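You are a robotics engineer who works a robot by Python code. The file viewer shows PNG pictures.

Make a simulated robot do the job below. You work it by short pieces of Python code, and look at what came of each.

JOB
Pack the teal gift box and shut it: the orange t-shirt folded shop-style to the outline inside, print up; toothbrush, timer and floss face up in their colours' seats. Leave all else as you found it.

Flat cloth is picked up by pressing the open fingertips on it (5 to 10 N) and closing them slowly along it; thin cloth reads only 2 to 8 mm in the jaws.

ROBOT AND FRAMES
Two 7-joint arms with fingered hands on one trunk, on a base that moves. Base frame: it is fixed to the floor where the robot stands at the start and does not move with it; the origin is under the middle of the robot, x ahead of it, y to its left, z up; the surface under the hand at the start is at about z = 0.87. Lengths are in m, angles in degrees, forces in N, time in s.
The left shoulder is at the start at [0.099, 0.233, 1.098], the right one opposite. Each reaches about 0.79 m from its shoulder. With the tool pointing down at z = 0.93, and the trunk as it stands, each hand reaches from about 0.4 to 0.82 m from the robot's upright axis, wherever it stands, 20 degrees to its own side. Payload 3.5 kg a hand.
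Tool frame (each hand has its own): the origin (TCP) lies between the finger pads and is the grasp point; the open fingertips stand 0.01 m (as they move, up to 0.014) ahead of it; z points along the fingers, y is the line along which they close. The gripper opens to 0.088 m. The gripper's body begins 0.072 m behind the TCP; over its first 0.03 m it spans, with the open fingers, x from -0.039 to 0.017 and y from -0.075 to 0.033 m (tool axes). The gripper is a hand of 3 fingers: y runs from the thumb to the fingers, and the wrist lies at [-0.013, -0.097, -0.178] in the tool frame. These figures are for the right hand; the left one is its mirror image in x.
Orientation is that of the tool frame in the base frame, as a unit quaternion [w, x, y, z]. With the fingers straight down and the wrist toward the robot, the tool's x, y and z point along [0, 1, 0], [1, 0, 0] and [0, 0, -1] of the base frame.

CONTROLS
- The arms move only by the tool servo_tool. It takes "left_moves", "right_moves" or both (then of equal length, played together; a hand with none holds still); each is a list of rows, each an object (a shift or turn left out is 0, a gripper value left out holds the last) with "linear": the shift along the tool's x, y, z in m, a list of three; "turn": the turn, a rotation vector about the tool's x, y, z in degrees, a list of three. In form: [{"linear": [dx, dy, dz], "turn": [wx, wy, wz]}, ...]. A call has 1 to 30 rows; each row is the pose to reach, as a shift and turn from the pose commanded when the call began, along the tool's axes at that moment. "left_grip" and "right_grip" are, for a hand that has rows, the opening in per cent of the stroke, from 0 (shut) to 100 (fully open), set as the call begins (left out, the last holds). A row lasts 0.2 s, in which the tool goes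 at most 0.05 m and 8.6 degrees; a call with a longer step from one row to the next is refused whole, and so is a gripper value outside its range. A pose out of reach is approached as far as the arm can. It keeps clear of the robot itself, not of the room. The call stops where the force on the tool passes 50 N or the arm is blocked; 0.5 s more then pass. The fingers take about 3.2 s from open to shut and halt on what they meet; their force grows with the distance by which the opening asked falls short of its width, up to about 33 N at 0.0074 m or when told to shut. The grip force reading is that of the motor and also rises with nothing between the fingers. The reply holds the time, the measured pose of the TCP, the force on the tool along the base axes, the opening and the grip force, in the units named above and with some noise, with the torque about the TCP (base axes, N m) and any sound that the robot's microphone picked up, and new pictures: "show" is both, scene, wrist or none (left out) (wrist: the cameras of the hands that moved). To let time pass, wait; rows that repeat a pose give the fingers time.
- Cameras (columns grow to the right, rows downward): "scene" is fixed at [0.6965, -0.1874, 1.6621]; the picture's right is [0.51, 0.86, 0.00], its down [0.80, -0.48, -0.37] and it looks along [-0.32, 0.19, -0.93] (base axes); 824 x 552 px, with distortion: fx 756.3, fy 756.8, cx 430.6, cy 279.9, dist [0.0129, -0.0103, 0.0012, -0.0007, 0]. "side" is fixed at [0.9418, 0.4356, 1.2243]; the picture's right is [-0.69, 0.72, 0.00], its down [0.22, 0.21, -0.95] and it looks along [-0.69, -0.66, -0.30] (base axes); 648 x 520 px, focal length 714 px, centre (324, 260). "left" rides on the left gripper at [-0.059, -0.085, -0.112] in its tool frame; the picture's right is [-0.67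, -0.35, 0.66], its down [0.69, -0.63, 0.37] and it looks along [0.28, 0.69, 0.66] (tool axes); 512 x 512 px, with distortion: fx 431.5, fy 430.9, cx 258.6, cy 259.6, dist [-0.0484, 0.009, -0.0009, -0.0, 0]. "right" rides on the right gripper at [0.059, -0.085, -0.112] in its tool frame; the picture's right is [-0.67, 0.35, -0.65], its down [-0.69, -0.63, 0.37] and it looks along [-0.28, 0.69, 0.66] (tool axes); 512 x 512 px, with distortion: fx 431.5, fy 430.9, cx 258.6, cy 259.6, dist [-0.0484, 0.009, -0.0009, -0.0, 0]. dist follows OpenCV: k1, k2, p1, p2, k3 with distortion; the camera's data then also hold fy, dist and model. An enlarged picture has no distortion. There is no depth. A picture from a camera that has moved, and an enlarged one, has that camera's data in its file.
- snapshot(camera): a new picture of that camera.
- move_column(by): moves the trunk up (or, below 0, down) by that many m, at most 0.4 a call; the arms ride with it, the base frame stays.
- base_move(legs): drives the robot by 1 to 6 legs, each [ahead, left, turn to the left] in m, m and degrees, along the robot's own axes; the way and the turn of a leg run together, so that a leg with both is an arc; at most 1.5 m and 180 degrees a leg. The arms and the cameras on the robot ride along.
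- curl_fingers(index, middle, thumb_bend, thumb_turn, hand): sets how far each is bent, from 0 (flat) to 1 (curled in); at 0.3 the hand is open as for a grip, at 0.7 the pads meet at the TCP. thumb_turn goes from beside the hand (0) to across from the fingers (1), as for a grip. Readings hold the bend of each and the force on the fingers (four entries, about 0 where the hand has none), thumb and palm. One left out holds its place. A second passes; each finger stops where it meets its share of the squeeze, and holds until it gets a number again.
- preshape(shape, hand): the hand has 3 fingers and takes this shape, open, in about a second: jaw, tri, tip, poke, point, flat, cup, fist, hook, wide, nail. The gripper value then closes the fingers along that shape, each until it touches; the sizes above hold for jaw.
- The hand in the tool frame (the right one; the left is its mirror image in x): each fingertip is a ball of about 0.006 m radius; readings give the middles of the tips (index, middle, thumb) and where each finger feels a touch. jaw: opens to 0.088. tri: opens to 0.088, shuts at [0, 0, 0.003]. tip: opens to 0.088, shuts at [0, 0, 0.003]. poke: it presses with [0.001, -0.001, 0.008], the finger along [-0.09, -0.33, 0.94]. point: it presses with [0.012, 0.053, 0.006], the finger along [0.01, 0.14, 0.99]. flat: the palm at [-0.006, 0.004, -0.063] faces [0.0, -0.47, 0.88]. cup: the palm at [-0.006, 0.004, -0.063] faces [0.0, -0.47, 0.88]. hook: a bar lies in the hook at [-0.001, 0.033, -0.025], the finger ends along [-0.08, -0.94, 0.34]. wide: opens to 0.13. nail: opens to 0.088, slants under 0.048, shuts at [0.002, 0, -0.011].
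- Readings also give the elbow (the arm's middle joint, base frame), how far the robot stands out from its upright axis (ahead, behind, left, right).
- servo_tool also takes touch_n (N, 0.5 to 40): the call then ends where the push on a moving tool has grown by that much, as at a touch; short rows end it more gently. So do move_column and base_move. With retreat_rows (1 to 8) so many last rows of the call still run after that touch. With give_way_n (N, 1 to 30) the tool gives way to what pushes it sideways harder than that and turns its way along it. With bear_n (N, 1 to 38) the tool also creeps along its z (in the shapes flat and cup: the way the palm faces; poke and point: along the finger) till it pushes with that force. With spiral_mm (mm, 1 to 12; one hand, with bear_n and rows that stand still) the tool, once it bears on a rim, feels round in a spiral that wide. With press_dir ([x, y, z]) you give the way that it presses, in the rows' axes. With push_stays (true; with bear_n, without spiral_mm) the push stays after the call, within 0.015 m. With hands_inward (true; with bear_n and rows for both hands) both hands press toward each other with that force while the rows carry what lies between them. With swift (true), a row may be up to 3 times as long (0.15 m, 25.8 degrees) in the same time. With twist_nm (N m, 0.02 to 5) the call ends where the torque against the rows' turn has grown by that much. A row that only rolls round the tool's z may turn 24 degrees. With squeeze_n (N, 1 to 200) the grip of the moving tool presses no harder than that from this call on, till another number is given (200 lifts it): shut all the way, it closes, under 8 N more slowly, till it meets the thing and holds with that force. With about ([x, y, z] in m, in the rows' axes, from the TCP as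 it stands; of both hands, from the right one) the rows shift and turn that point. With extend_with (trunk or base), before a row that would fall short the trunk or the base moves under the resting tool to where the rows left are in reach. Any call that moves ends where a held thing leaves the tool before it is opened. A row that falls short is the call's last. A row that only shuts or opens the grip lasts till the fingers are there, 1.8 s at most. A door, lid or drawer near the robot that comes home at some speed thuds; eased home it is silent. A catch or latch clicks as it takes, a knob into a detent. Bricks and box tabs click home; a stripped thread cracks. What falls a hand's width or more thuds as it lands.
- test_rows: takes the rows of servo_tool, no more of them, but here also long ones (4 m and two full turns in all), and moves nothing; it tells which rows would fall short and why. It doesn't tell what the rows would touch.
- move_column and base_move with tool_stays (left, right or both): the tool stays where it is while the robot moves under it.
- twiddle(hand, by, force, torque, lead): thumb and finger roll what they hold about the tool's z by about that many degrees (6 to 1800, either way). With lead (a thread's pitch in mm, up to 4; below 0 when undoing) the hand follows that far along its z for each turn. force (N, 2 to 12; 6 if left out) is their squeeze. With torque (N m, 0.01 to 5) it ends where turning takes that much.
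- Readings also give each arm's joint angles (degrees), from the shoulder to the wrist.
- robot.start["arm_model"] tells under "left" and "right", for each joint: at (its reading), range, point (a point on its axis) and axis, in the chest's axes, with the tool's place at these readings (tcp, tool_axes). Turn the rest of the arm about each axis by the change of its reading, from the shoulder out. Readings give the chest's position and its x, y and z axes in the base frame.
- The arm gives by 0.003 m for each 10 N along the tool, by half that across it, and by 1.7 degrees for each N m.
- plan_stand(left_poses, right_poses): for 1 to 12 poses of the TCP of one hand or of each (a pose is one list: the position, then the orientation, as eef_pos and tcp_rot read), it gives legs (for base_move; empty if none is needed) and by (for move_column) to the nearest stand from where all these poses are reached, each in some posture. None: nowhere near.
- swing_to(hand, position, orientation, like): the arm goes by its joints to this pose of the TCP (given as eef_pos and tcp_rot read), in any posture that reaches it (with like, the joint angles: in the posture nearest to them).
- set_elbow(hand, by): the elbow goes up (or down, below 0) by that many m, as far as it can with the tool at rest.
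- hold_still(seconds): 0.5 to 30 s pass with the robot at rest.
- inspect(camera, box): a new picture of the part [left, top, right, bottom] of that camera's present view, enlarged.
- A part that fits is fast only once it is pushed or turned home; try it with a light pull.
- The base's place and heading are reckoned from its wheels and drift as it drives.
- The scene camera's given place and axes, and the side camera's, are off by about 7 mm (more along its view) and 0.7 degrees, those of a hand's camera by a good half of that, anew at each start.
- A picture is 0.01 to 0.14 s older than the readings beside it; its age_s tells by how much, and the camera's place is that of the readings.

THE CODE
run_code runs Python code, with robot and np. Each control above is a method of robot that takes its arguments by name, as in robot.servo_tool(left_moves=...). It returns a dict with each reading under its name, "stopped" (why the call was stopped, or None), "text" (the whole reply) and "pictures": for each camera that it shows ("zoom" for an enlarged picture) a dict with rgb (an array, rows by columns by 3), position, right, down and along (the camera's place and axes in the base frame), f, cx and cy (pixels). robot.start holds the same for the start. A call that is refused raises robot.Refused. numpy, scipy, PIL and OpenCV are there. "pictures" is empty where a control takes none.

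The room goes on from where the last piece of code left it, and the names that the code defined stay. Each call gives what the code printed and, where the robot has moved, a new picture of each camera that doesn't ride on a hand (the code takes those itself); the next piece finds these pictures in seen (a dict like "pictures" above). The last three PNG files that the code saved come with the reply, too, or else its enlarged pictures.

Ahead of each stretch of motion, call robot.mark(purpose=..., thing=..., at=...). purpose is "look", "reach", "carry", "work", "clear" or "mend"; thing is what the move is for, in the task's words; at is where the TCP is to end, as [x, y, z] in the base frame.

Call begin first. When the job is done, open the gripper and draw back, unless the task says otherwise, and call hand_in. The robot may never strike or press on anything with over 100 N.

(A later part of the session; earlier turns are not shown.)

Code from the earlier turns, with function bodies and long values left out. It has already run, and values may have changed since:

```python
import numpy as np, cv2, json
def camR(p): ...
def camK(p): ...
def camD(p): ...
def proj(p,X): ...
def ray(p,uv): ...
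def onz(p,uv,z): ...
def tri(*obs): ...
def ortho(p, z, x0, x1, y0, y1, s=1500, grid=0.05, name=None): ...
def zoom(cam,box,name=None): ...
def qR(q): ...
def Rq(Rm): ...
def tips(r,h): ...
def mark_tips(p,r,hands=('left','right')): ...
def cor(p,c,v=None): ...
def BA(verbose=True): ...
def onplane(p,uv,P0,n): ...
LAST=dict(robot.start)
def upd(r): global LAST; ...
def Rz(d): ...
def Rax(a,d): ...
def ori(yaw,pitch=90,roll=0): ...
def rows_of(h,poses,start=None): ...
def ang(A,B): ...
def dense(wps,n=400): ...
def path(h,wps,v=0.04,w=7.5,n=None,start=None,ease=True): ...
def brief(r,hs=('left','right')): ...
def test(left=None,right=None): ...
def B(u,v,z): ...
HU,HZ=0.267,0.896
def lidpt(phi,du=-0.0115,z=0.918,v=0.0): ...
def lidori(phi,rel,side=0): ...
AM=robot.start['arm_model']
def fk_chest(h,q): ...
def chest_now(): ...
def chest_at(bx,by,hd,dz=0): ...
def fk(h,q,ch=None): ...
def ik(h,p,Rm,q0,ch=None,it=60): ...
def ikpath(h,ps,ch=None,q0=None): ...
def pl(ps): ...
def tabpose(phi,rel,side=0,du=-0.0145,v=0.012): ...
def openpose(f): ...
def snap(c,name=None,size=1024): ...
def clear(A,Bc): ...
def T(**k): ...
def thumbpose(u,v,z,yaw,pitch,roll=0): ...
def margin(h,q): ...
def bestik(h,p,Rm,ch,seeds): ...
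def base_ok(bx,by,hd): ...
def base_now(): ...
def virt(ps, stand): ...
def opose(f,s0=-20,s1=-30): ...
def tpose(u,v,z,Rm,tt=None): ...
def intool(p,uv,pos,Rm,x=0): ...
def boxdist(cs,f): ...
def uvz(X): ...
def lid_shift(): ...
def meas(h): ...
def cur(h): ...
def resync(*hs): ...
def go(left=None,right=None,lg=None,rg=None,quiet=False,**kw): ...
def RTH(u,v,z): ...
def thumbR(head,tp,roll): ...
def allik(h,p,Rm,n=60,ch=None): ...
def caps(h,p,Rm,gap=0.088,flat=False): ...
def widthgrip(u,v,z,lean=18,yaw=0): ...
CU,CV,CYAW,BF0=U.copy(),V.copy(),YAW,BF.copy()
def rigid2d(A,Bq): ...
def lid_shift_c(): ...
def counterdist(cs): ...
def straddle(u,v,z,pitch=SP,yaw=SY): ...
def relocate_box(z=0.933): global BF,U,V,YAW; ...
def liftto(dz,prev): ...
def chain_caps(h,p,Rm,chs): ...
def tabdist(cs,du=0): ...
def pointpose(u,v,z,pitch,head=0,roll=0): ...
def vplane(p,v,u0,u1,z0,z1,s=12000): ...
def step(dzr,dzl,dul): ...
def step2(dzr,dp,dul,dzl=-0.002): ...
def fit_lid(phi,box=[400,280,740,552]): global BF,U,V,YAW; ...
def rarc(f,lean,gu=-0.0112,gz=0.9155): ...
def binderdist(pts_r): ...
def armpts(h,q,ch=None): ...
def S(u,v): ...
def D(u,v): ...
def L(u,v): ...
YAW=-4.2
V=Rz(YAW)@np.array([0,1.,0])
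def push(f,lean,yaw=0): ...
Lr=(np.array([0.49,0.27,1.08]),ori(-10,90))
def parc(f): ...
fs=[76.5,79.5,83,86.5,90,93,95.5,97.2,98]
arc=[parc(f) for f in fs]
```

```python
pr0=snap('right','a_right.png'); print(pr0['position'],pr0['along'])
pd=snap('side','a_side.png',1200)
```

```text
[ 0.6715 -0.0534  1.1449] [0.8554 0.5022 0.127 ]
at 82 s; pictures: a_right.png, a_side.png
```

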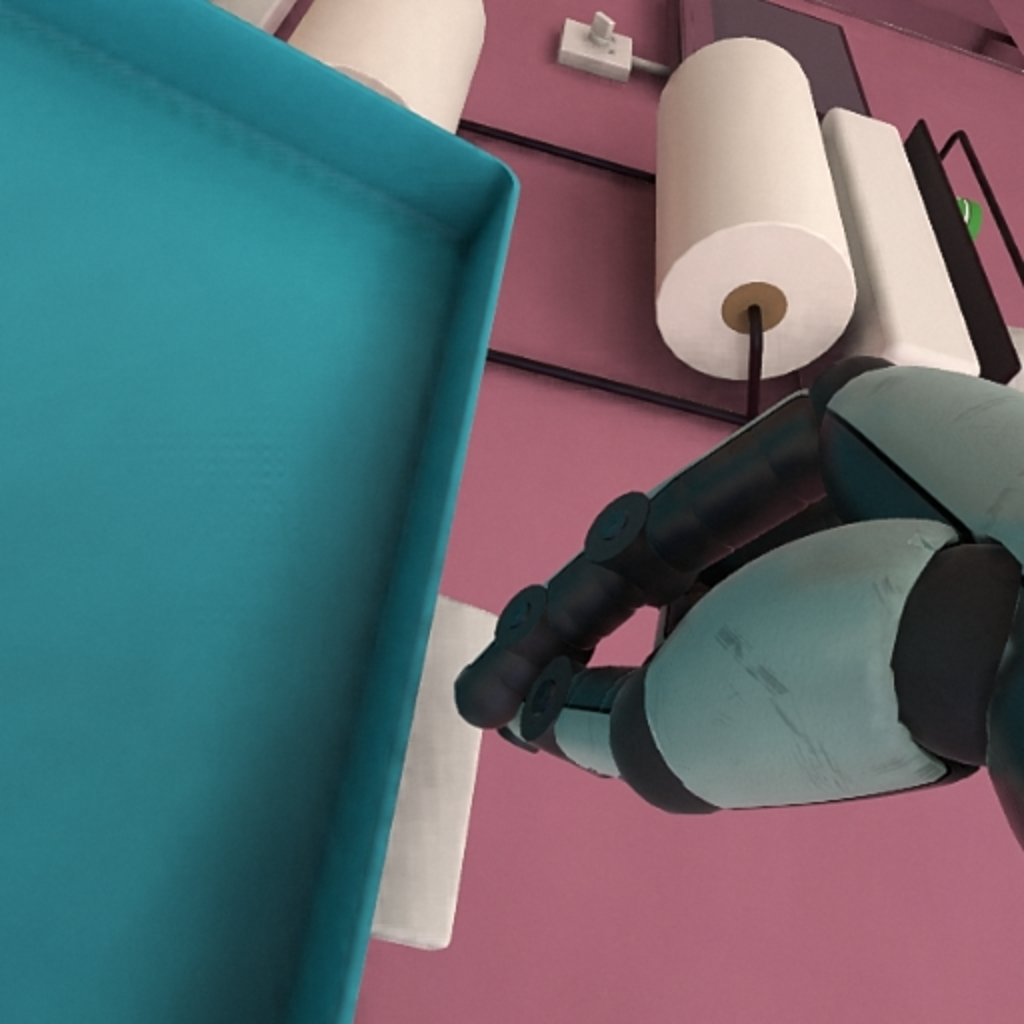

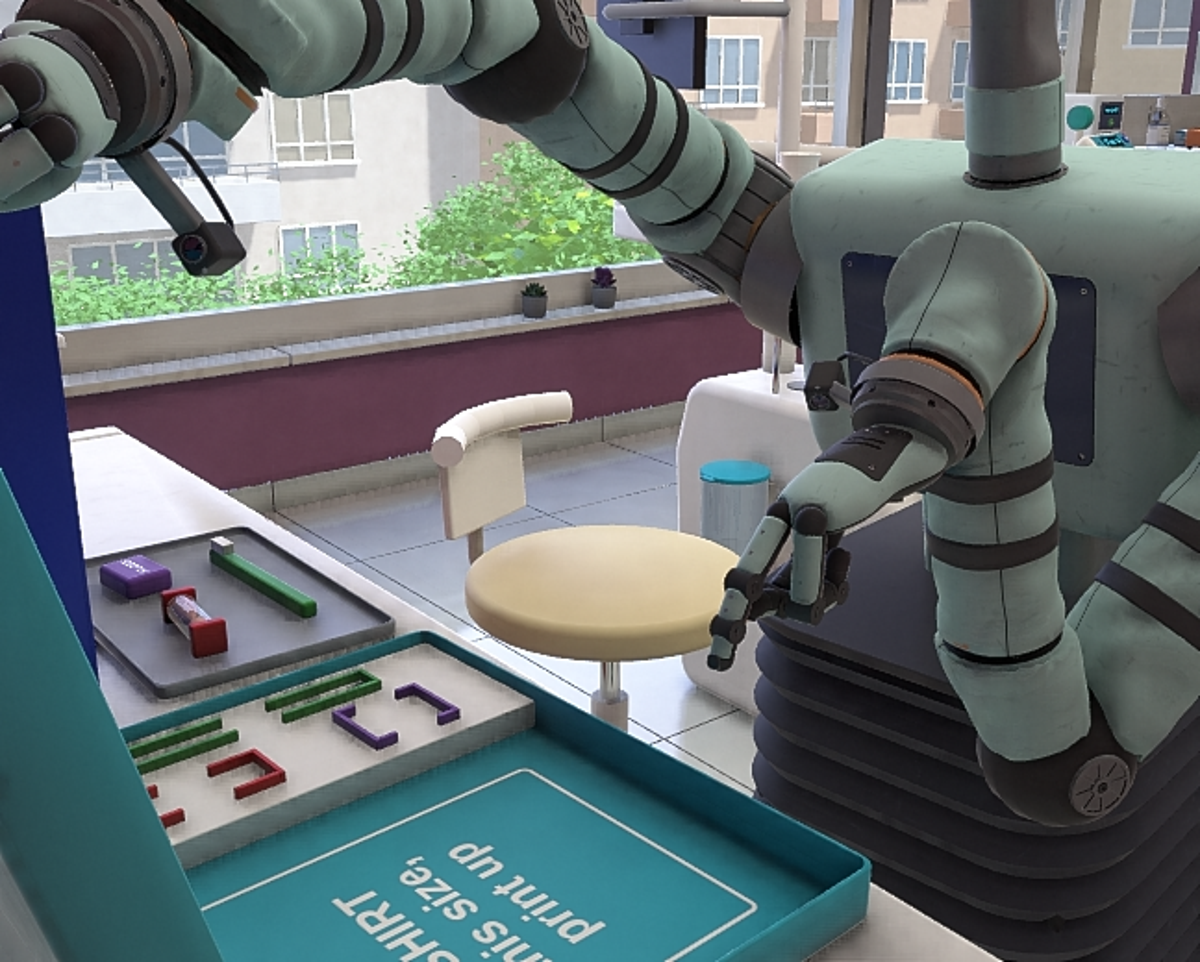

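```python
X=onplane(pr0,L(518,183),B(0,0.165,0),V); q=uvz(X); print(q,'lid angle',np.degrees(np.arctan2(q[2]-HZ,HU-q[0])),np.hypot(q[2]-HZ,HU-q[0]))
for uv in [(0,465),(222,960)]:
    X=onplane(pd,D(*uv),B(0,0.1665,0),V); q=uvz(X); print(q,np.degrees(np.arctan2(q[2]-HZ,HU-q[0])))
CU=np.array([np.cos(np.radians(CYAW)),np.sin(np.radians(CYAW)),0]); CV=np.cross([0,0,1],CU)
def cuv(X): X=np.array(X); return np.array([X@CU,X@CV,X[2]]).round(4)
def C(u,v,z): return u*CU+v*CV+np.array([0,0,z])
for n,uv,u0 in [('rail',(745,420),1.025),('rail low',(490,355),1.025),('roll axis',(755,310),0.95),('roll low',(657,300),0.95),('lower roll',(370,80),0.95)]:
    print(n,cuv(onplane(pr0,L(*uv),C(u0,0,0),CU)))
# right hand back
Rr=(np.array([0.50,-0.12,1.10]),ori(0,90))
for wps in ([ (B(0.2,-0.02,1.17),Rax(V,-45)@ori(YAW+60,90)), Rr],[Rr]):
    pr_=path('right',wps,v=0.045,w=8); qs=ikpath('right',pr_)
    print(len(pr_),T(right=pr_)); print(qs[-1][0].round(),qs[-1][1],min(binderdist(armpts('right',q)) for q,e in qs))
q0=np.array(LAST['left_joint angles'])
for qt in ([66,69,-7,118,123,-133,88],[80,89,-35,119,117,-99,73],[77,87,-30,118,-126,103,-169]):
    print(qt)
    for t in np.linspace(0,1,7):
        p,Rm,pts=fk('left',q0*(1-t)+np.array(qt)*t); print('  ',p.round(3),Rm[:,2].round(2),pts[3].round(2))
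print(robot.start['left_joint angles'],robot.start['right_joint angles'],robot.start['left_eef_pos'],robot.start['left_tcp_rot'])
```

```text
[0.3357 0.165  1.1541] lid angle 104.9051619690463 0.2670866900465089
[0.3311 0.1665 1.1432] 104.53686817790556
[0.2934 0.1665 1.0002] 104.21723133913544
rail [1.025  0.4444 1.3392]
rail low [1.025  0.4422 1.1721]
roll axis [0.95   0.4521 1.3102]
roll low [0.95   0.4357 1.2508]
lower roll [0.95   0.5798 1.0593]
14 every row is in reach
[ 167.   58. -134.  114.  -90.   57. -123.] 0.00011009573846442822 0.081
13 every row is in reach
[ 168.   57. -136.  114.  -88.   56. -123.] 7.526583858374105e-05 0.079
[66, 69, -7, 118, 123, -133, 88]
   [0.455 0.106 0.958] [ 0.24  0.02 -0.97] [0.24 0.14 0.83]
   [0.486 0.115 0.961] [ 0.27  0.05 -0.96] [0.27 0.21 0.84]
   [0.508 0.135 0.967] [ 0.26  0.08 -0.96] [0.3  0.27 0.87]
   [0.522 0.166 0.98 ] [ 0.22  0.1  -0.97] [0.32 0.33 0.9 ]
   [0.525 0.202 1.004] [ 0.16  0.1  -0.98] [0.32 0.39 0.95]
   [0.514 0.239 1.039] [ 0.08  0.07 -0.99] [0.31 0.44 1.01]
   [0.491 0.271 1.086] [ 0.02  0.01 -1.  ] [0.28 0.48 1.07]
[80, 89, -35, 119, 117, -99, 73]
   [0.455 0.106 0.958] [ 0.24  0.02 -0.97] [0.24 0.14 0.83]
   [0.486 0.092 0.973] [ 0.34  0.06 -0.94] [0.28 0.22 0.85]
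   [0.506 0.096 0.978] [ 0.35  0.1  -0.93] [0.32 0.3  0.89]
   [0.517 0.124 0.982] [ 0.29  0.16 -0.94] [0.33 0.37 0.95]
   [0.52  0.17  0.997] [ 0.19  0.19 -0.96] [0.32 0.43 1.02]
   [0.511 0.221 1.029] [ 0.07  0.15 -0.99] [0.29 0.47 1.09]
   [0.491 0.268 1.078] [ 0.  0. -1.] [0.23 0.5  1.15]
[77, 87, -30, 118, -126, 103, -169]
   [0.455 0.106 0.958] [ 0.24  0.02 -0.97] [0.24 0.14 0.83]
   [0.528 0.132 1.036] [ 0.64  0.3  -0.71] [0.28 0.22 0.85]
   [0.551 0.156 1.19 ] [0.81 0.57 0.14] [0.32 0.29 0.89]
   [0.475 0.104 1.31 ] [0.2  0.17 0.96] [0.33 0.36 0.94]
   [0.415 0.018 1.26 ] [-0.42 -0.72  0.55] [0.32 0.42 1.01]
   [0.462 0.068 1.123] [-0.22 -0.79 -0.57] [0.29 0.47 1.08]
   [0.491 0.269 1.082] [-0.   -0.01 -1.  ] [0.23 0.5  1.14]
[108.0, 73.2, -57.1, 125.5, 121.2, -115.3, 115.2] [117.8, 85.9, -58.7, 127.9, -122.3, 114.2, -146.8] [0.4641, 0.1526, 1.0853] [-0.001, 0.706, 0.708, -0.001]
at 82 s; pictures: scene, side
```

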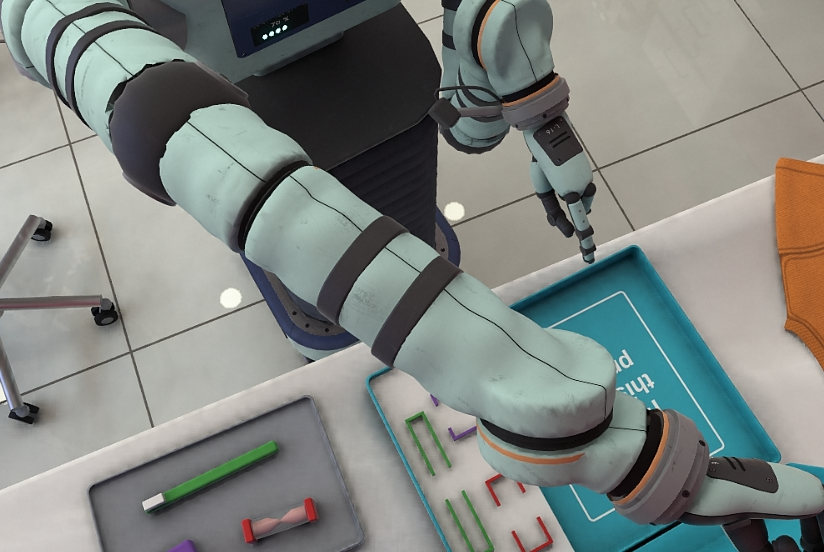

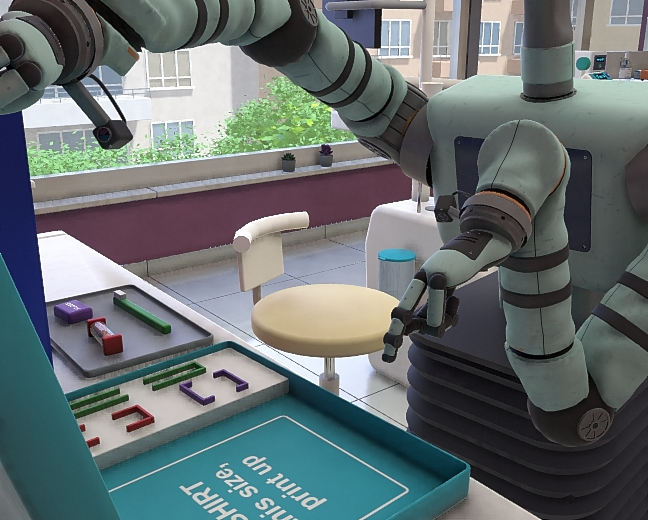

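```python
Lr=(np.array([0.47,0.24,1.13]),ori(20,92))
qt,e=ik('left',*Lr,[95,85,-50,120,120,-105,90]); print(qt.round(),e)
for t in np.linspace(0,1,7):
    p,Rm,pts=fk('left',q0*(1-t)+np.array(qt)*t); print('  ',p.round(3),Rm[:,2].round(2),pts[3].round(2))
Rr=(np.array([0.48,-0.19,1.13]),ori(-5,92))
pr_=path('right',[Rr],v=0.045,w=8); qs=ikpath('right',pr_)
print(len(pr_),T(right=pr_)); print(qs[-1][0].round(),qs[-1][1],min(binderdist(armpts('right',q)) for q,e in qs))
print([binderdist(armpts('right',q)) for q,e in qs])
```

```text
[ 114.   83.  -62.  118.  133. -127.  124.] 3.368431428725565e-05
   [0.455 0.106 0.958] [ 0.24  0.02 -0.97] [0.24 0.14 0.83]
   [0.479 0.058 1.004] [ 0.41  0.02 -0.91] [0.3  0.21 0.87]
   [0.49  0.039 1.023] [ 0.44  0.07 -0.89] [0.36 0.26 0.93]
   [0.501 0.06  1.032] [ 0.39  0.18 -0.9 ] [0.38 0.32 1.02]
   [0.509 0.114 1.052] [ 0.26  0.26 -0.93] [0.37 0.37 1.1 ]
   [0.5   0.18  1.087] [ 0.09  0.22 -0.97] [0.32 0.42 1.17]
   [0.47 0.24 1.13] [-0.03 -0.01 -1.  ] [0.26 0.46 1.22]
14 every row is in reach
[ 168.   61. -145.  103.  -72.   62. -148.] 0.05291981548914946 0.059
[np.float64(0.077), np.float64(0.088), np.float64(0.094), np.float64(0.099), np.float64(0.09), np.float64(0.086), np.float64(0.093), np.float64(0.089), np.float64(0.074), np.float64(0.062), np.float64(0.059), np.float64(0.07), np.float64(0.084), np.float64(0.09)]
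at 82 s; pictures: scene, side
```

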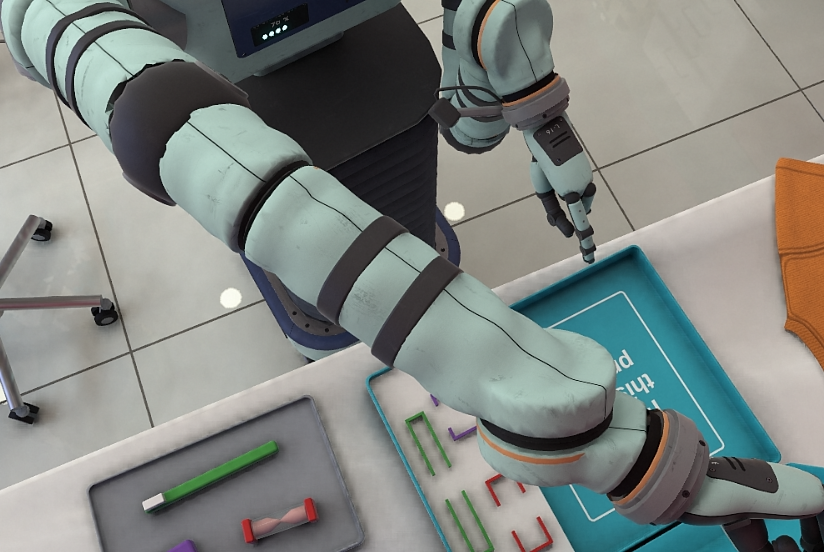

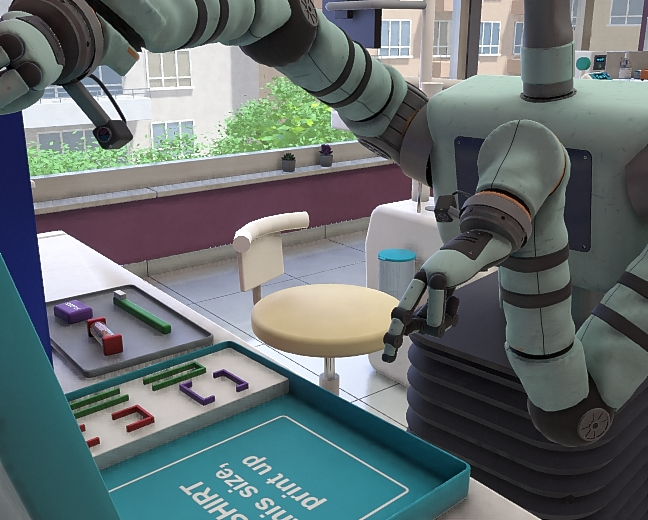

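```python
Rr=(np.array([0.48,-0.14,1.12]),ori(-3,92))
pr_=path('right',[(np.array([0.60,-0.05,1.15]),Rax(V,-22)@ori(25,90)),Rr],v=0.045,w=8)
t_=T(right=pr_); print(t_)
assert t_.startswith('every')
robot.mark(purpose='clear',thing='lid of the teal gift box',at=list(map(float,Rr[0])))
r=go(right=pr_)
robot.mark(purpose='reach',thing='orange t-shirt',at=list(map(float,Lr[0])))
r=upd(robot.swing_to(hand='left',position=list(map(float,Lr[0])),orientation=Rq(Lr[1]),like=list(map(float,qt)))); brief(r); resync()
pl1=snap('left','a_left.png'); pr1=snap('right','a_right.png'); ps1=snap('scene','a_scene.png',1400)
```

```text
every row is in reach
t 86.2 stopped: None
  right [ 0.4796 -0.1404  1.1188] F [-0.5, 0.1, -2.7] gap 0.0 grip 3.4 ff [0.1, 0.0, 0.1, 0.0, 0.0, 0.0] q [153.6, 71.0, -110.6, 116.6, -104.4, 82.7, -129.2]
  > right joints allow a turn about the tool's z of: [300.0, -30.0]
t 89.5 stopped: None
  left [0.4697 0.2402 1.1303] F [0.3, 1.0, -0.2] gap 0.0805 grip 0.0 ff [0.1, 0.0, 0.0, 0.0, 0.1, 0.0] q [116.4, 83.4, -63.7, 118.5, 133.1, -126.3, 124.1]
  right [ 0.48   -0.1392  1.119 ] F [-0.7, 0.5, -0.3] gap 0.0 grip 3.0 ff [0.1, 0.1, 0.1, 0.1, 0.0, 0.0] q [153.7, 71.0, -110.6, 116.5, -104.4, 82.6, -129.2]
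at 89 s; pictures: scene, side, a_left.png, a_right.png, a_scene.png
```

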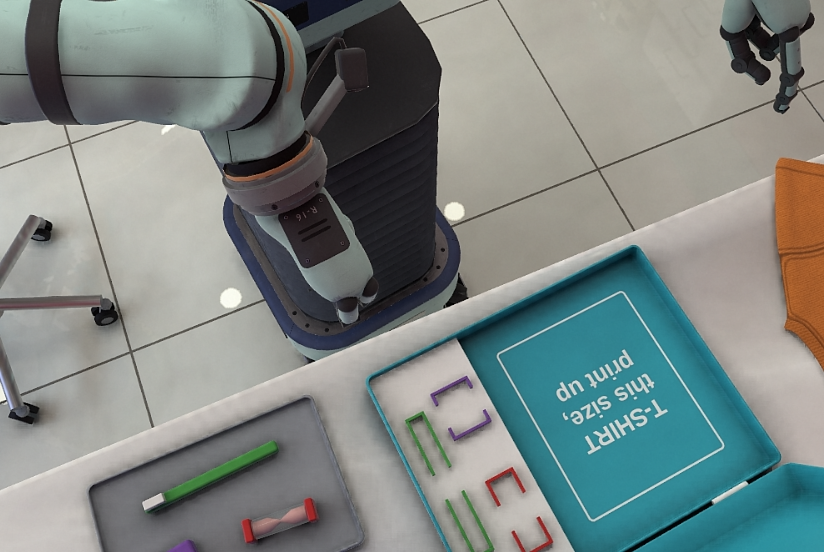

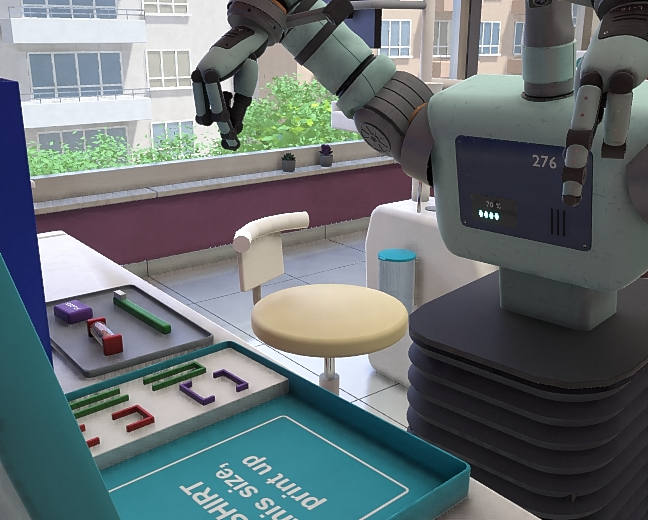

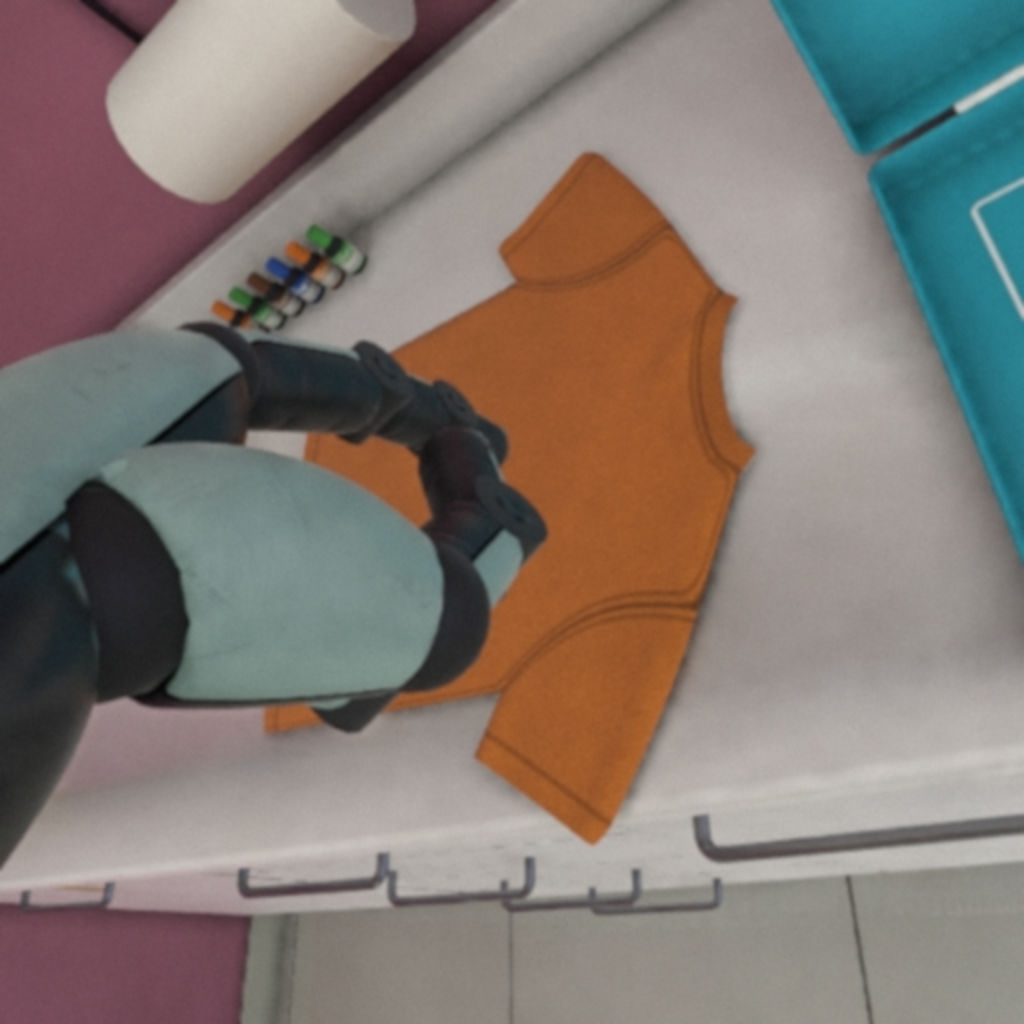

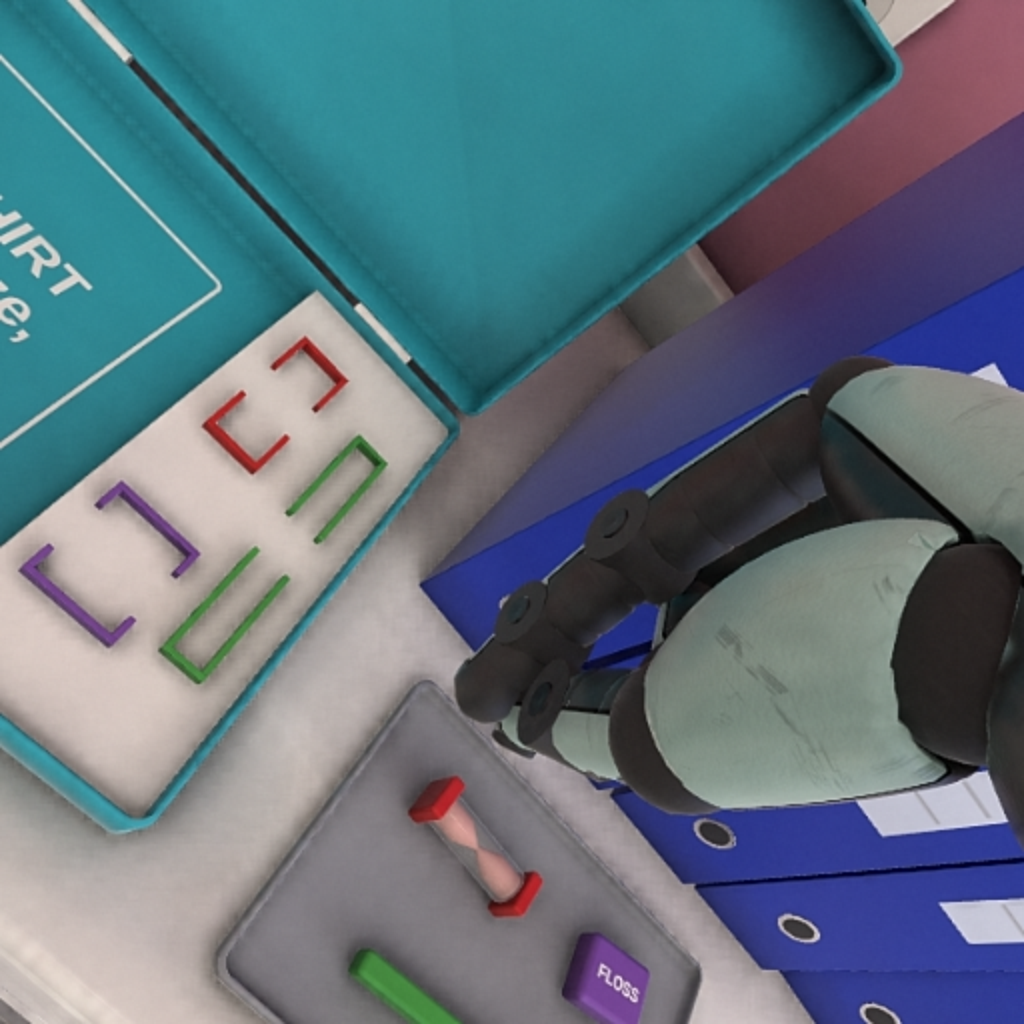

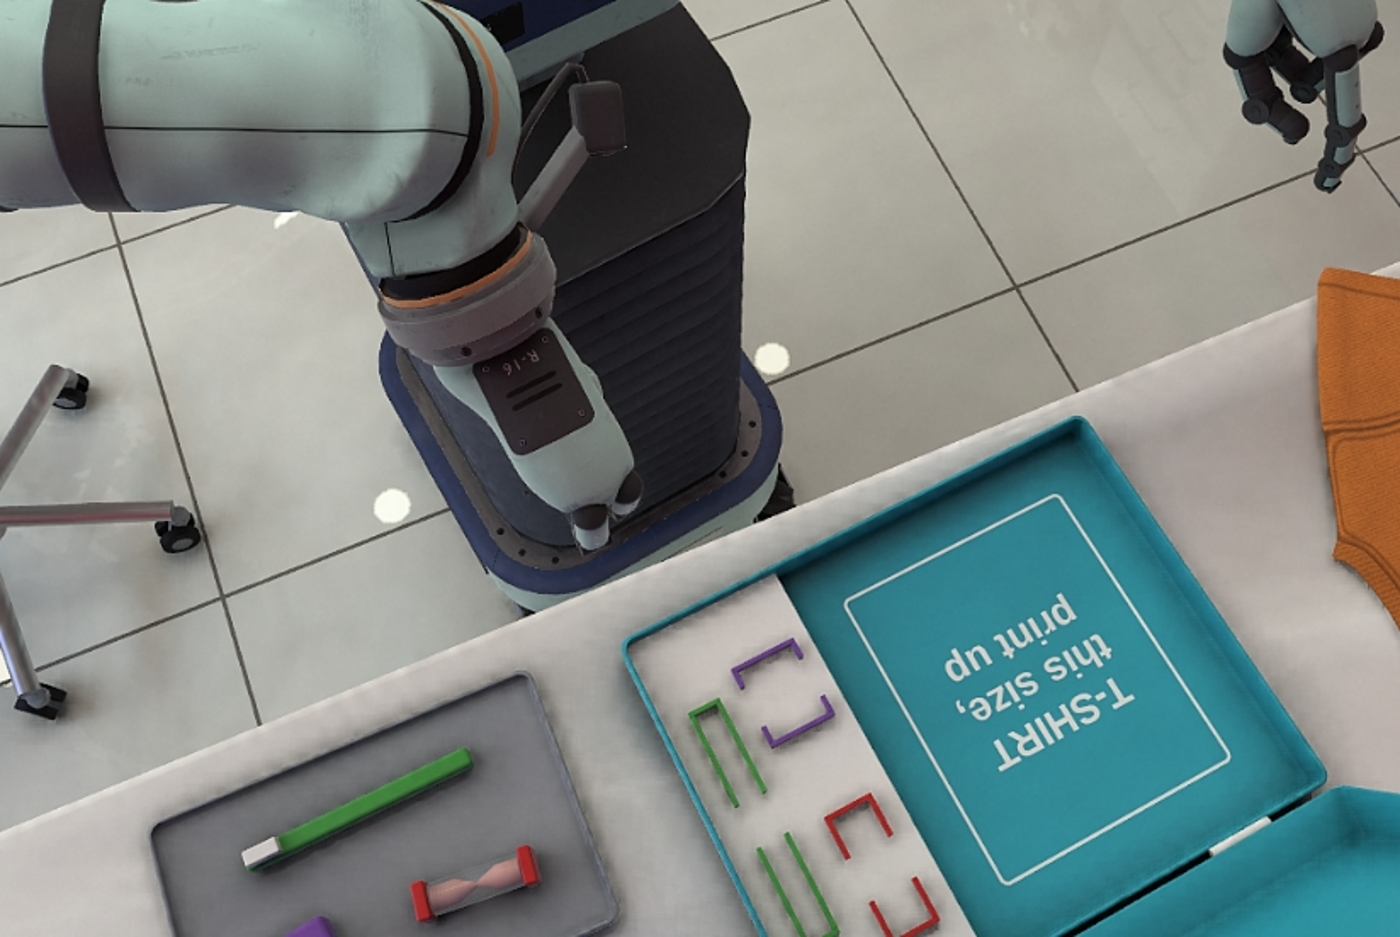

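```python
zs_seat=cor(zoom('scene',[360,330,580,550]),'scene'); zd_seat=cor(zoom('side',[50,320,290,480]),'side'); zr_seat=cor(zoom('right',[0,130,240,370]),'right')
im=ortho(pl1,0.873,0.42,1.08,0.15,0.85,1500,0.05,'o1.png')
pts={'far sleeve top':(592,152),'far sleeve bot':(500,248),'far armpit':(519,281),'far shoulder':(672,226),'far collar':(738,299),'near collar':(756,454),'near shoulder':(697,610),'near sleeve top':(595,843),'near sleeve bot':(476,756),'near armpit':(500,692),'near hem':(266,734),'far side pt':(392,353),'hem pt':(306,445),'neck mid':(722,372)}
SH={}
for n,uv in pts.items():
    SH[n]=onz(pl1,L(*uv),0.873); print(n,SH[n].round(3),cuv(SH[n])[:2])
for n,uv in [('near sleeve top',(1322,268)),('near collar',(1333,560)),('near shoulder',(1324,432))]:
    print(n,onz(ps1,S(*uv),0.873).round(3))
```

```text
far sleeve top [0.963 0.314 0.873] [0.9089 0.447 ]
far sleeve bot [0.938 0.408 0.873] [0.8713 0.5357]
far armpit [0.892 0.396 0.873] [0.827  0.5175]
far shoulder [0.845 0.276 0.873] [0.7977 0.3922]
far collar [0.761 0.253 0.873] [0.7179 0.3579]
near collar [0.662 0.272 0.873] [0.6169 0.3623]
near shoulder [0.594 0.325 0.873] [0.5425 0.4056]
near sleeve top [0.5   0.408 0.873] [0.4371 0.4748]
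near sleeve bot [0.565 0.48  0.873] [0.4914 0.555 ]
near armpit [0.596 0.457 0.873] [0.5256 0.5367]
near hem [0.64  0.683 0.873] [0.5371 0.7662]
far side pt [0.915 0.529 0.873] [0.8309 0.6528]
hem pt [0.885 0.64  0.873] [0.7856 0.7579]
neck mid [0.721 0.275 0.873] [0.6747 0.3739]
near sleeve top [0.498 0.408 0.873]
near collar [0.666 0.27  0.873]
near shoulder [0.595 0.325 0.873]
at 89 s; pictures: o1.png
```

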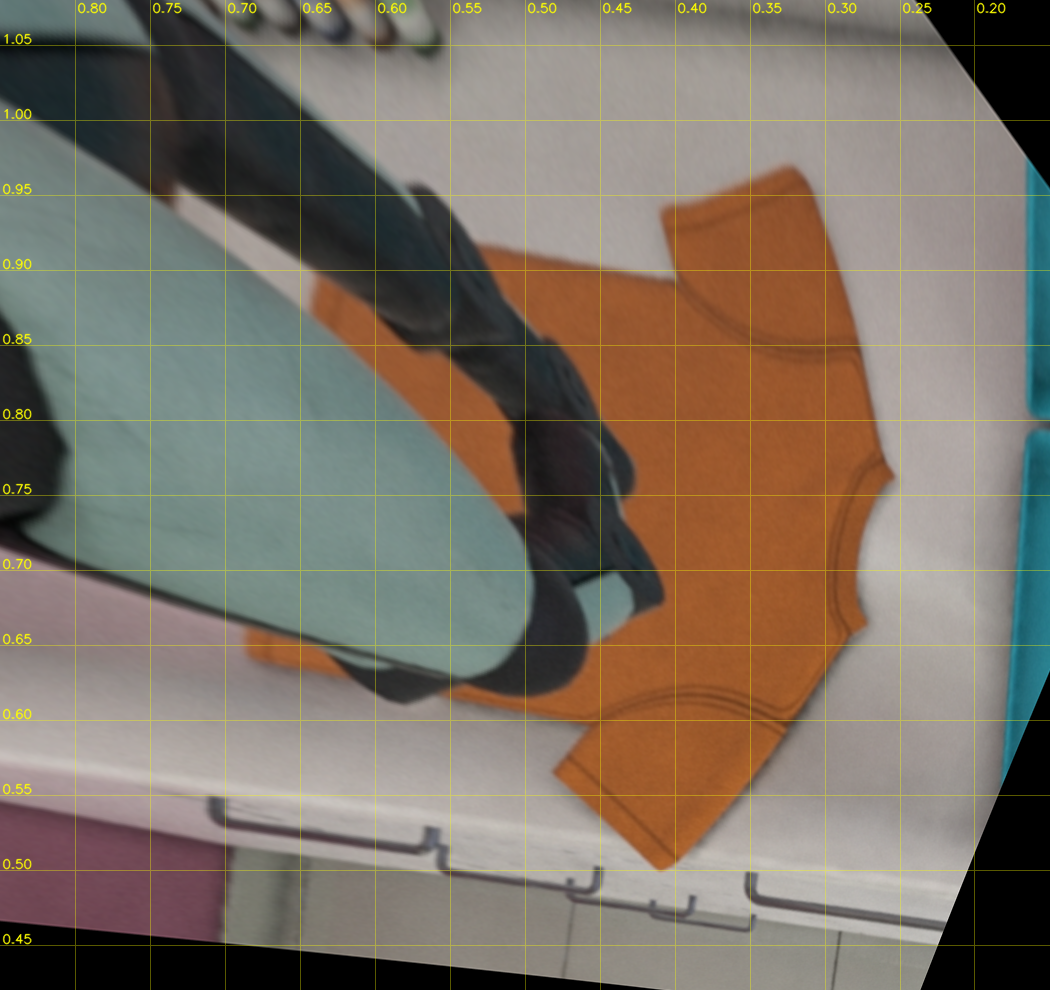

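```python
SO=np.array([0.7130,0.2612,0.]); SY=-11.2
def SA(): return Rz(SY)@np.array([1.,0,0])
def SL(): return Rz(SY)@np.array([0,1.,0])
def Sp(a,l,z): return SO+a*SA()+l*SL()+np.array([0,0,z])
def al(X): q=np.array(X)-SO; return np.array([q@SA(),q@SL(),q[2]]).round(4)
for n,X in SH.items(): print(n,al(X)[:2])
print('floor seen',[onz(ps1,uv,0).round(2) for uv in [(823,0),(823,150),(600,0)]])
def foldposes(side,tilt):
    s=side
    R_=[(Sp(s*0.185,0.128,0.883),ori(SY)),(Sp(s*0.08,0.128,0.97),ori(SY,90-s*tilt/2)),(Sp(-s*0.015,0.128,0.895),ori(SY,90-s*tilt))]
    L_=[(Sp(s*0.121,0.372,0.883),ori(SY)),(Sp(s*0.08,0.372,0.92),ori(SY,90-s*tilt/2)),(Sp(s*0.045,0.372,0.895),ori(SY,90-s*tilt))]
    return L_,R_
for su in (0.06,0.085,0.11,0.13):
    st=C(su,0.60,0); stand=(st[0],st[1],CYAW)
    for side in (-1,1):
        L_,R_=foldposes(side,30)
        print(su,side,T(left=virt(L_,stand))[:150],'||',T(right=virt(R_,stand))[:150])
```

```text
far sleeve top [0.2347 0.1008]
far sleeve bot [0.1923 0.1874]
far armpit [0.1491 0.1668]
far shoulder [0.1267 0.04  ]
far collar [0.0488 0.0015]
near collar [-0.0523  0.0004]
near shoulder [-0.1289  0.0396]
near sleeve top [-0.2379  0.103 ]
near sleeve bot [-0.188   0.1861]
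near armpit [-0.1529  0.1696]
near hem [-0.1539  0.3994]
far side pt [0.1457 0.3021]
hem pt [0.0947 0.4045]
neck mid [0.0048 0.0152]
floor seen [array([-0.03,  1.51,  0.  ]), array([0.33, 1.18, 0.  ]), array([-0.36,  0.99,  0.  ])]
0.06 -1 every row is in reach || every row is in reach
0.06 1 every row is in reach || right hand would fall short: row 1, 3 (row 1: joint 7 at its end (1 is at the shoulder); short by 0.034 m and 0.0 degrees; another posture of the arm 
0.085 -1 every row is in reach || every row is in reach
0.085 1 every row is in reach || right hand would fall short: row 1, 3 (row 1: the arm is stretched; short by 0.005 m and 0.0 degrees; another posture of the arm reaches the last pose
0.11 -1 every row is in reach || every row is in reach
0.11 1 every row is in reach || right hand would fall short: row 3 (row 3: joint 3, 5 at its end (1 is at the shoulder); short by 0.041 m and 5.0 degrees; another posture of the arm 
0.13 -1 every row is in reach || right hand would fall short: row 1 (row 1: joint 1, 3, 4 at its end (1 is at the shoulder); short by 0.062 m and 0.0 degrees; another posture of the a
0.13 1 every row is in reach || right hand would fall short: row 3 (row 3: joint 3, 5 at its end (1 is at the shoulder); short by 0.048 m and 6.0 degrees; another posture of the arm
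at 89 s; pictures: scene, side
```

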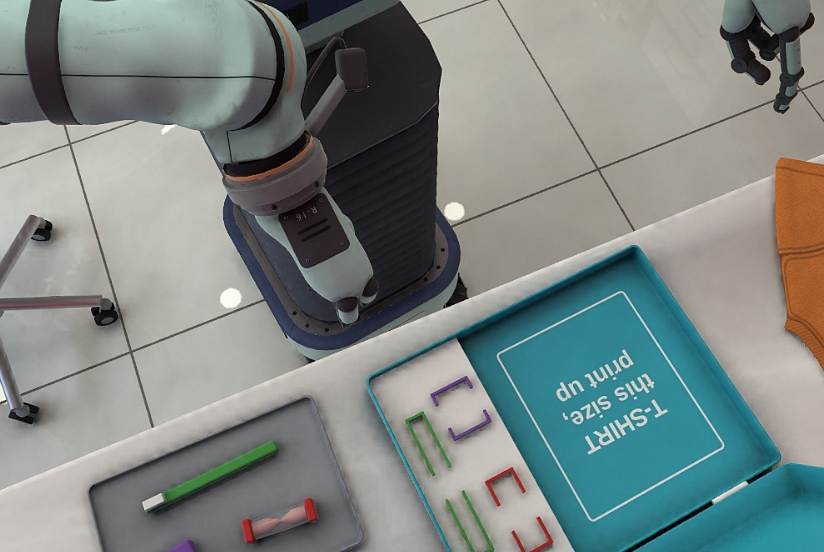

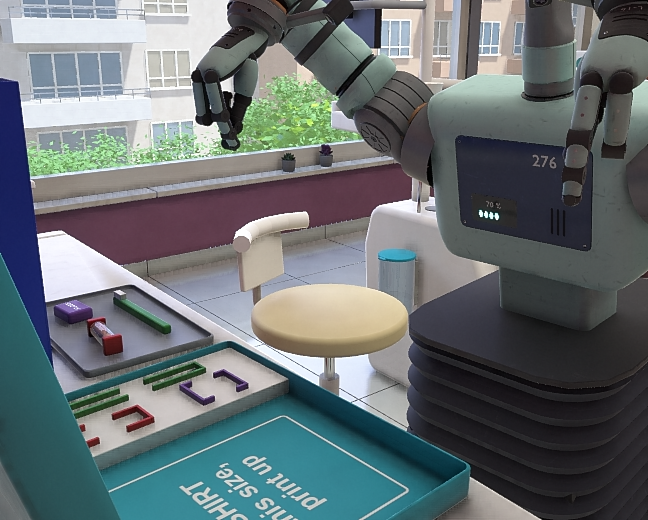

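```python
def leg_to(x,y,hd):
    b0,h0=base_now(); th=hd-h0; d=Rz(-(h0+th/2))@(np.array([x,y,0])-b0)
    k=1 if abs(th)<1e-6 else np.radians(th/2)/np.sin(np.radians(th/2))
    return [float(d[0]*k),float(d[1]*k),float(th)]
st=C(0.105,0.60,0); lg_=leg_to(st[0],st[1],CYAW); print(st,lg_)
robot.mark(purpose='reach',thing='orange t-shirt',at=list(map(float,Sp(-0.185,0.128,0.883))))
r=upd(robot.base_move(legs=[lg_])); brief(r); print(r['robot x, y, heading'])
if not r['stopped']:
    for h in ('left','right'): r=upd(robot.preshape(shape='jaw',hand=h))
resync(); print(LAST['left_fingertips'],LAST['right_fingertips'])
pl2=snap('left','a_left.png'); pr2=snap('right','a_right.png')
```

```text
[0.1885 0.5792 0.    ] [0.14534181840612137, 0.5873301881055354, -8.299999999999999]
t 93.3 stopped: None
  left [0.6877 0.7422 1.1299] F [-0.3, 0.0, -0.5] gap 0.0805 grip 0.1 ff [0.0, 0.0, 0.1, 0.0, 0.1, 0.0] q [116.4, 83.4, -63.7, 118.5, 133.1, -126.3, 124.0]
  right [0.6432 0.3654 1.1189] F [0.3, -0.9, -1.7] gap 0.0 grip 2.8 ff [0.0, 0.0, 0.0, 0.0, 0.1, 0.0] q [153.7, 70.9, -110.6, 116.5, -104.4, 82.6, -129.2]
[0.1911, 0.5702, -8.5]
[[-0.0049, 0.0495, 0.0015], [0.0083, 0.0494, 0.0025], [0.0001, -0.0505, 0.0007]] [[0.007, 0.0456, 0.004], [-0.0095, 0.0457, 0.0045], [-0.002, -0.0476, 0.0015]]
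at 95 s; pictures: scene, side, a_left.png, a_right.png
```

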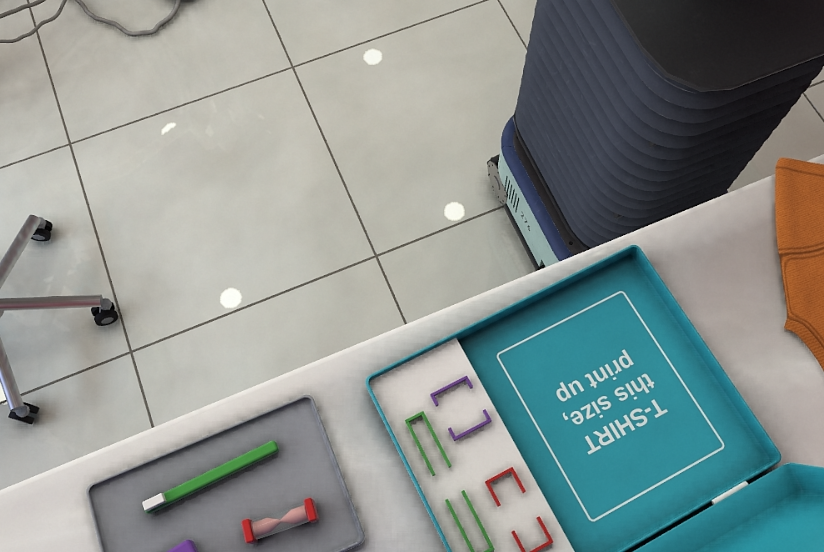

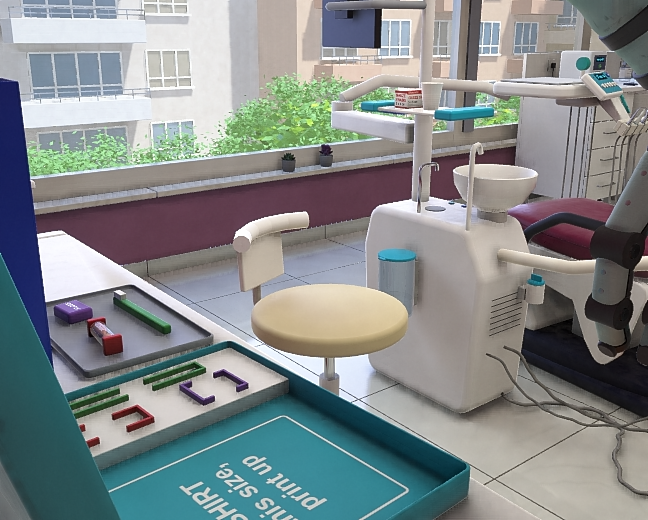

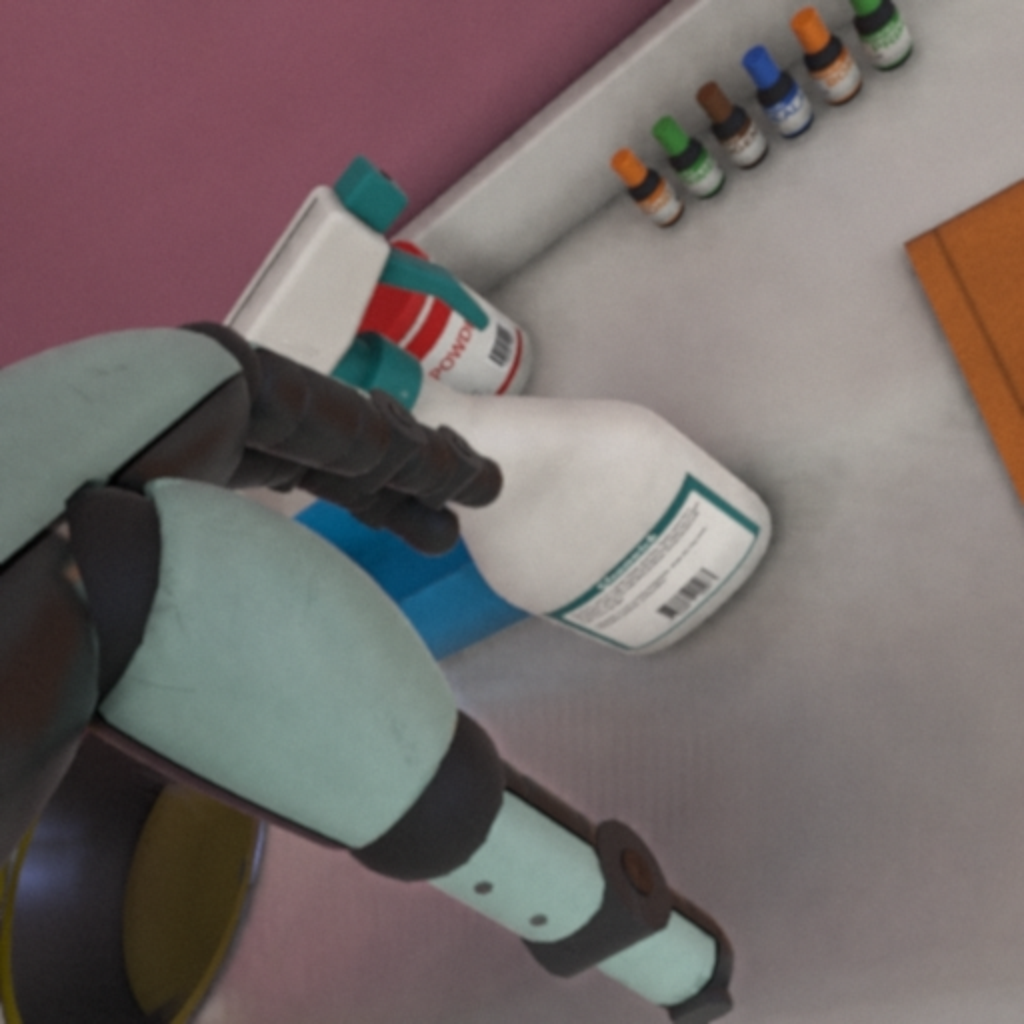

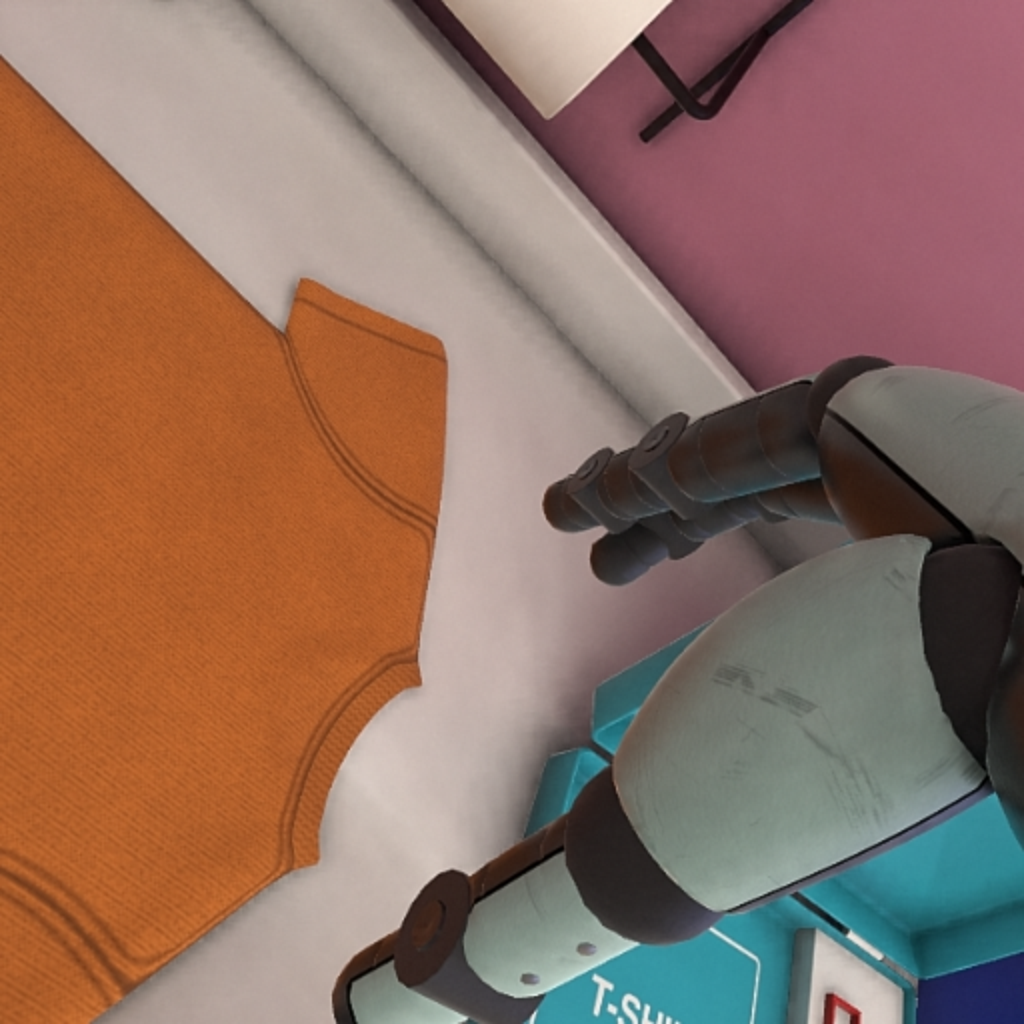

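```python
obs={'far sleeve top':(pr2,(446,345)),'far sleeve bot':(pr2,(302,278)),'far armpit':(pr2,(285,330)),'far collar':(pr2,(422,686)),'near collar':(pr2,(319,863)),'far hem':(pl2,(905,245))}
A_=[];B_=[]
for n,(p,uv) in obs.items():
    X=onz(p,L(*uv),0.873); print(n,X.round(4),al(X)[:2], None if n not in SH else (X-SH[n]).round(4)[:2])
print('spray base',[cuv(onz(pl2,L(*uv),0.87)) for uv in [(770,530),(640,655)]])
Xs=onz(pl2,L(700,590),0.87)+0.025*np.array([0.6,0.8,0])
for uv in [(320,188),(365,155),(405,200)]:
    print('spray top',cuv(onplane(pl2,L(*uv),Xs,np.array([0.75,0.66,0]))))
print('bottles',[cuv(onz(pl2,L(*uv),0.87)) for uv in [(670,222),(895,65)]])
# rack: rail on the wall, arm of the lower roll
print('rail end',cuv(onplane(pr2,L(645,135),C(1.022,0,0),CU)))
for uv in [(700,112),(765,30),(640,40),(550,118)]:
    print(uv,[cuv(onplane(pr2,L(*uv),C(0,v,0),CV)) for v in (0.444,0.47)])
print('roll pl1',[cuv(onplane(pl1,L(*uv),C(0.95,0,0),CU)) for uv in [(375,5),(405,40),(215,203),(108,100)]])
im1=ortho(pr2,0.873,0.5,1.08,0.15,0.85,1400,0.05,'o1.png')
```

```text
far sleeve top [0.9727 0.3169 0.873 ] [0.2439 0.1051] [0.0098 0.0025]
far sleeve bot [0.9387 0.4098 0.873 ] [0.1925 0.1896] [0.0006 0.0021]
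far armpit [0.8999 0.4022 0.873 ] [0.156  0.1746] [0.0083 0.0063]
far collar [0.7645 0.2531 0.873 ] [0.0521 0.002 ] [ 0.0033 -0.0001]
near collar [0.6661 0.2718 0.873 ] [-0.048   0.0013] [0.0043 0.0001]
far hem [0.936  0.6293 0.873 ] [0.1473 0.4044] None
spray base [array([0.7259, 0.8673, 0.87  ]), array([0.6915, 0.9533, 0.87  ])]
spray top [0.7711 0.8929 1.1277]
spray top [0.7857 0.8804 1.1185]
spray top [0.7829 0.8827 1.0977]
bottles [array([0.9588, 0.8656, 0.87  ]), array([0.9589, 0.715 , 0.87  ])]
rail end [1.022  0.4562 1.0106]
(700, 112) [array([1.0357, 0.444 , 1.0393]), array([0.8513, 0.47  , 1.1061])]
(765, 30) [array([1.1338, 0.444 , 1.0684]), array([0.9151, 0.47  , 1.1251])]
(640, 40) [array([2.346 , 0.444 , 0.5588]), array([1.704 , 0.47  , 0.7934])]
(550, 118) [array([2.7137, 0.444 , 0.1184]), array([1.9433, 0.47  , 0.5068])]
roll pl1 [array([0.95  , 0.5053, 1.0346]), array([0.95  , 0.5084, 1.0043]), array([0.95  , 0.7335, 1.0078]), array([0.95  , 0.7074, 1.1158])]
at 95 s; pictures: o1.png
```

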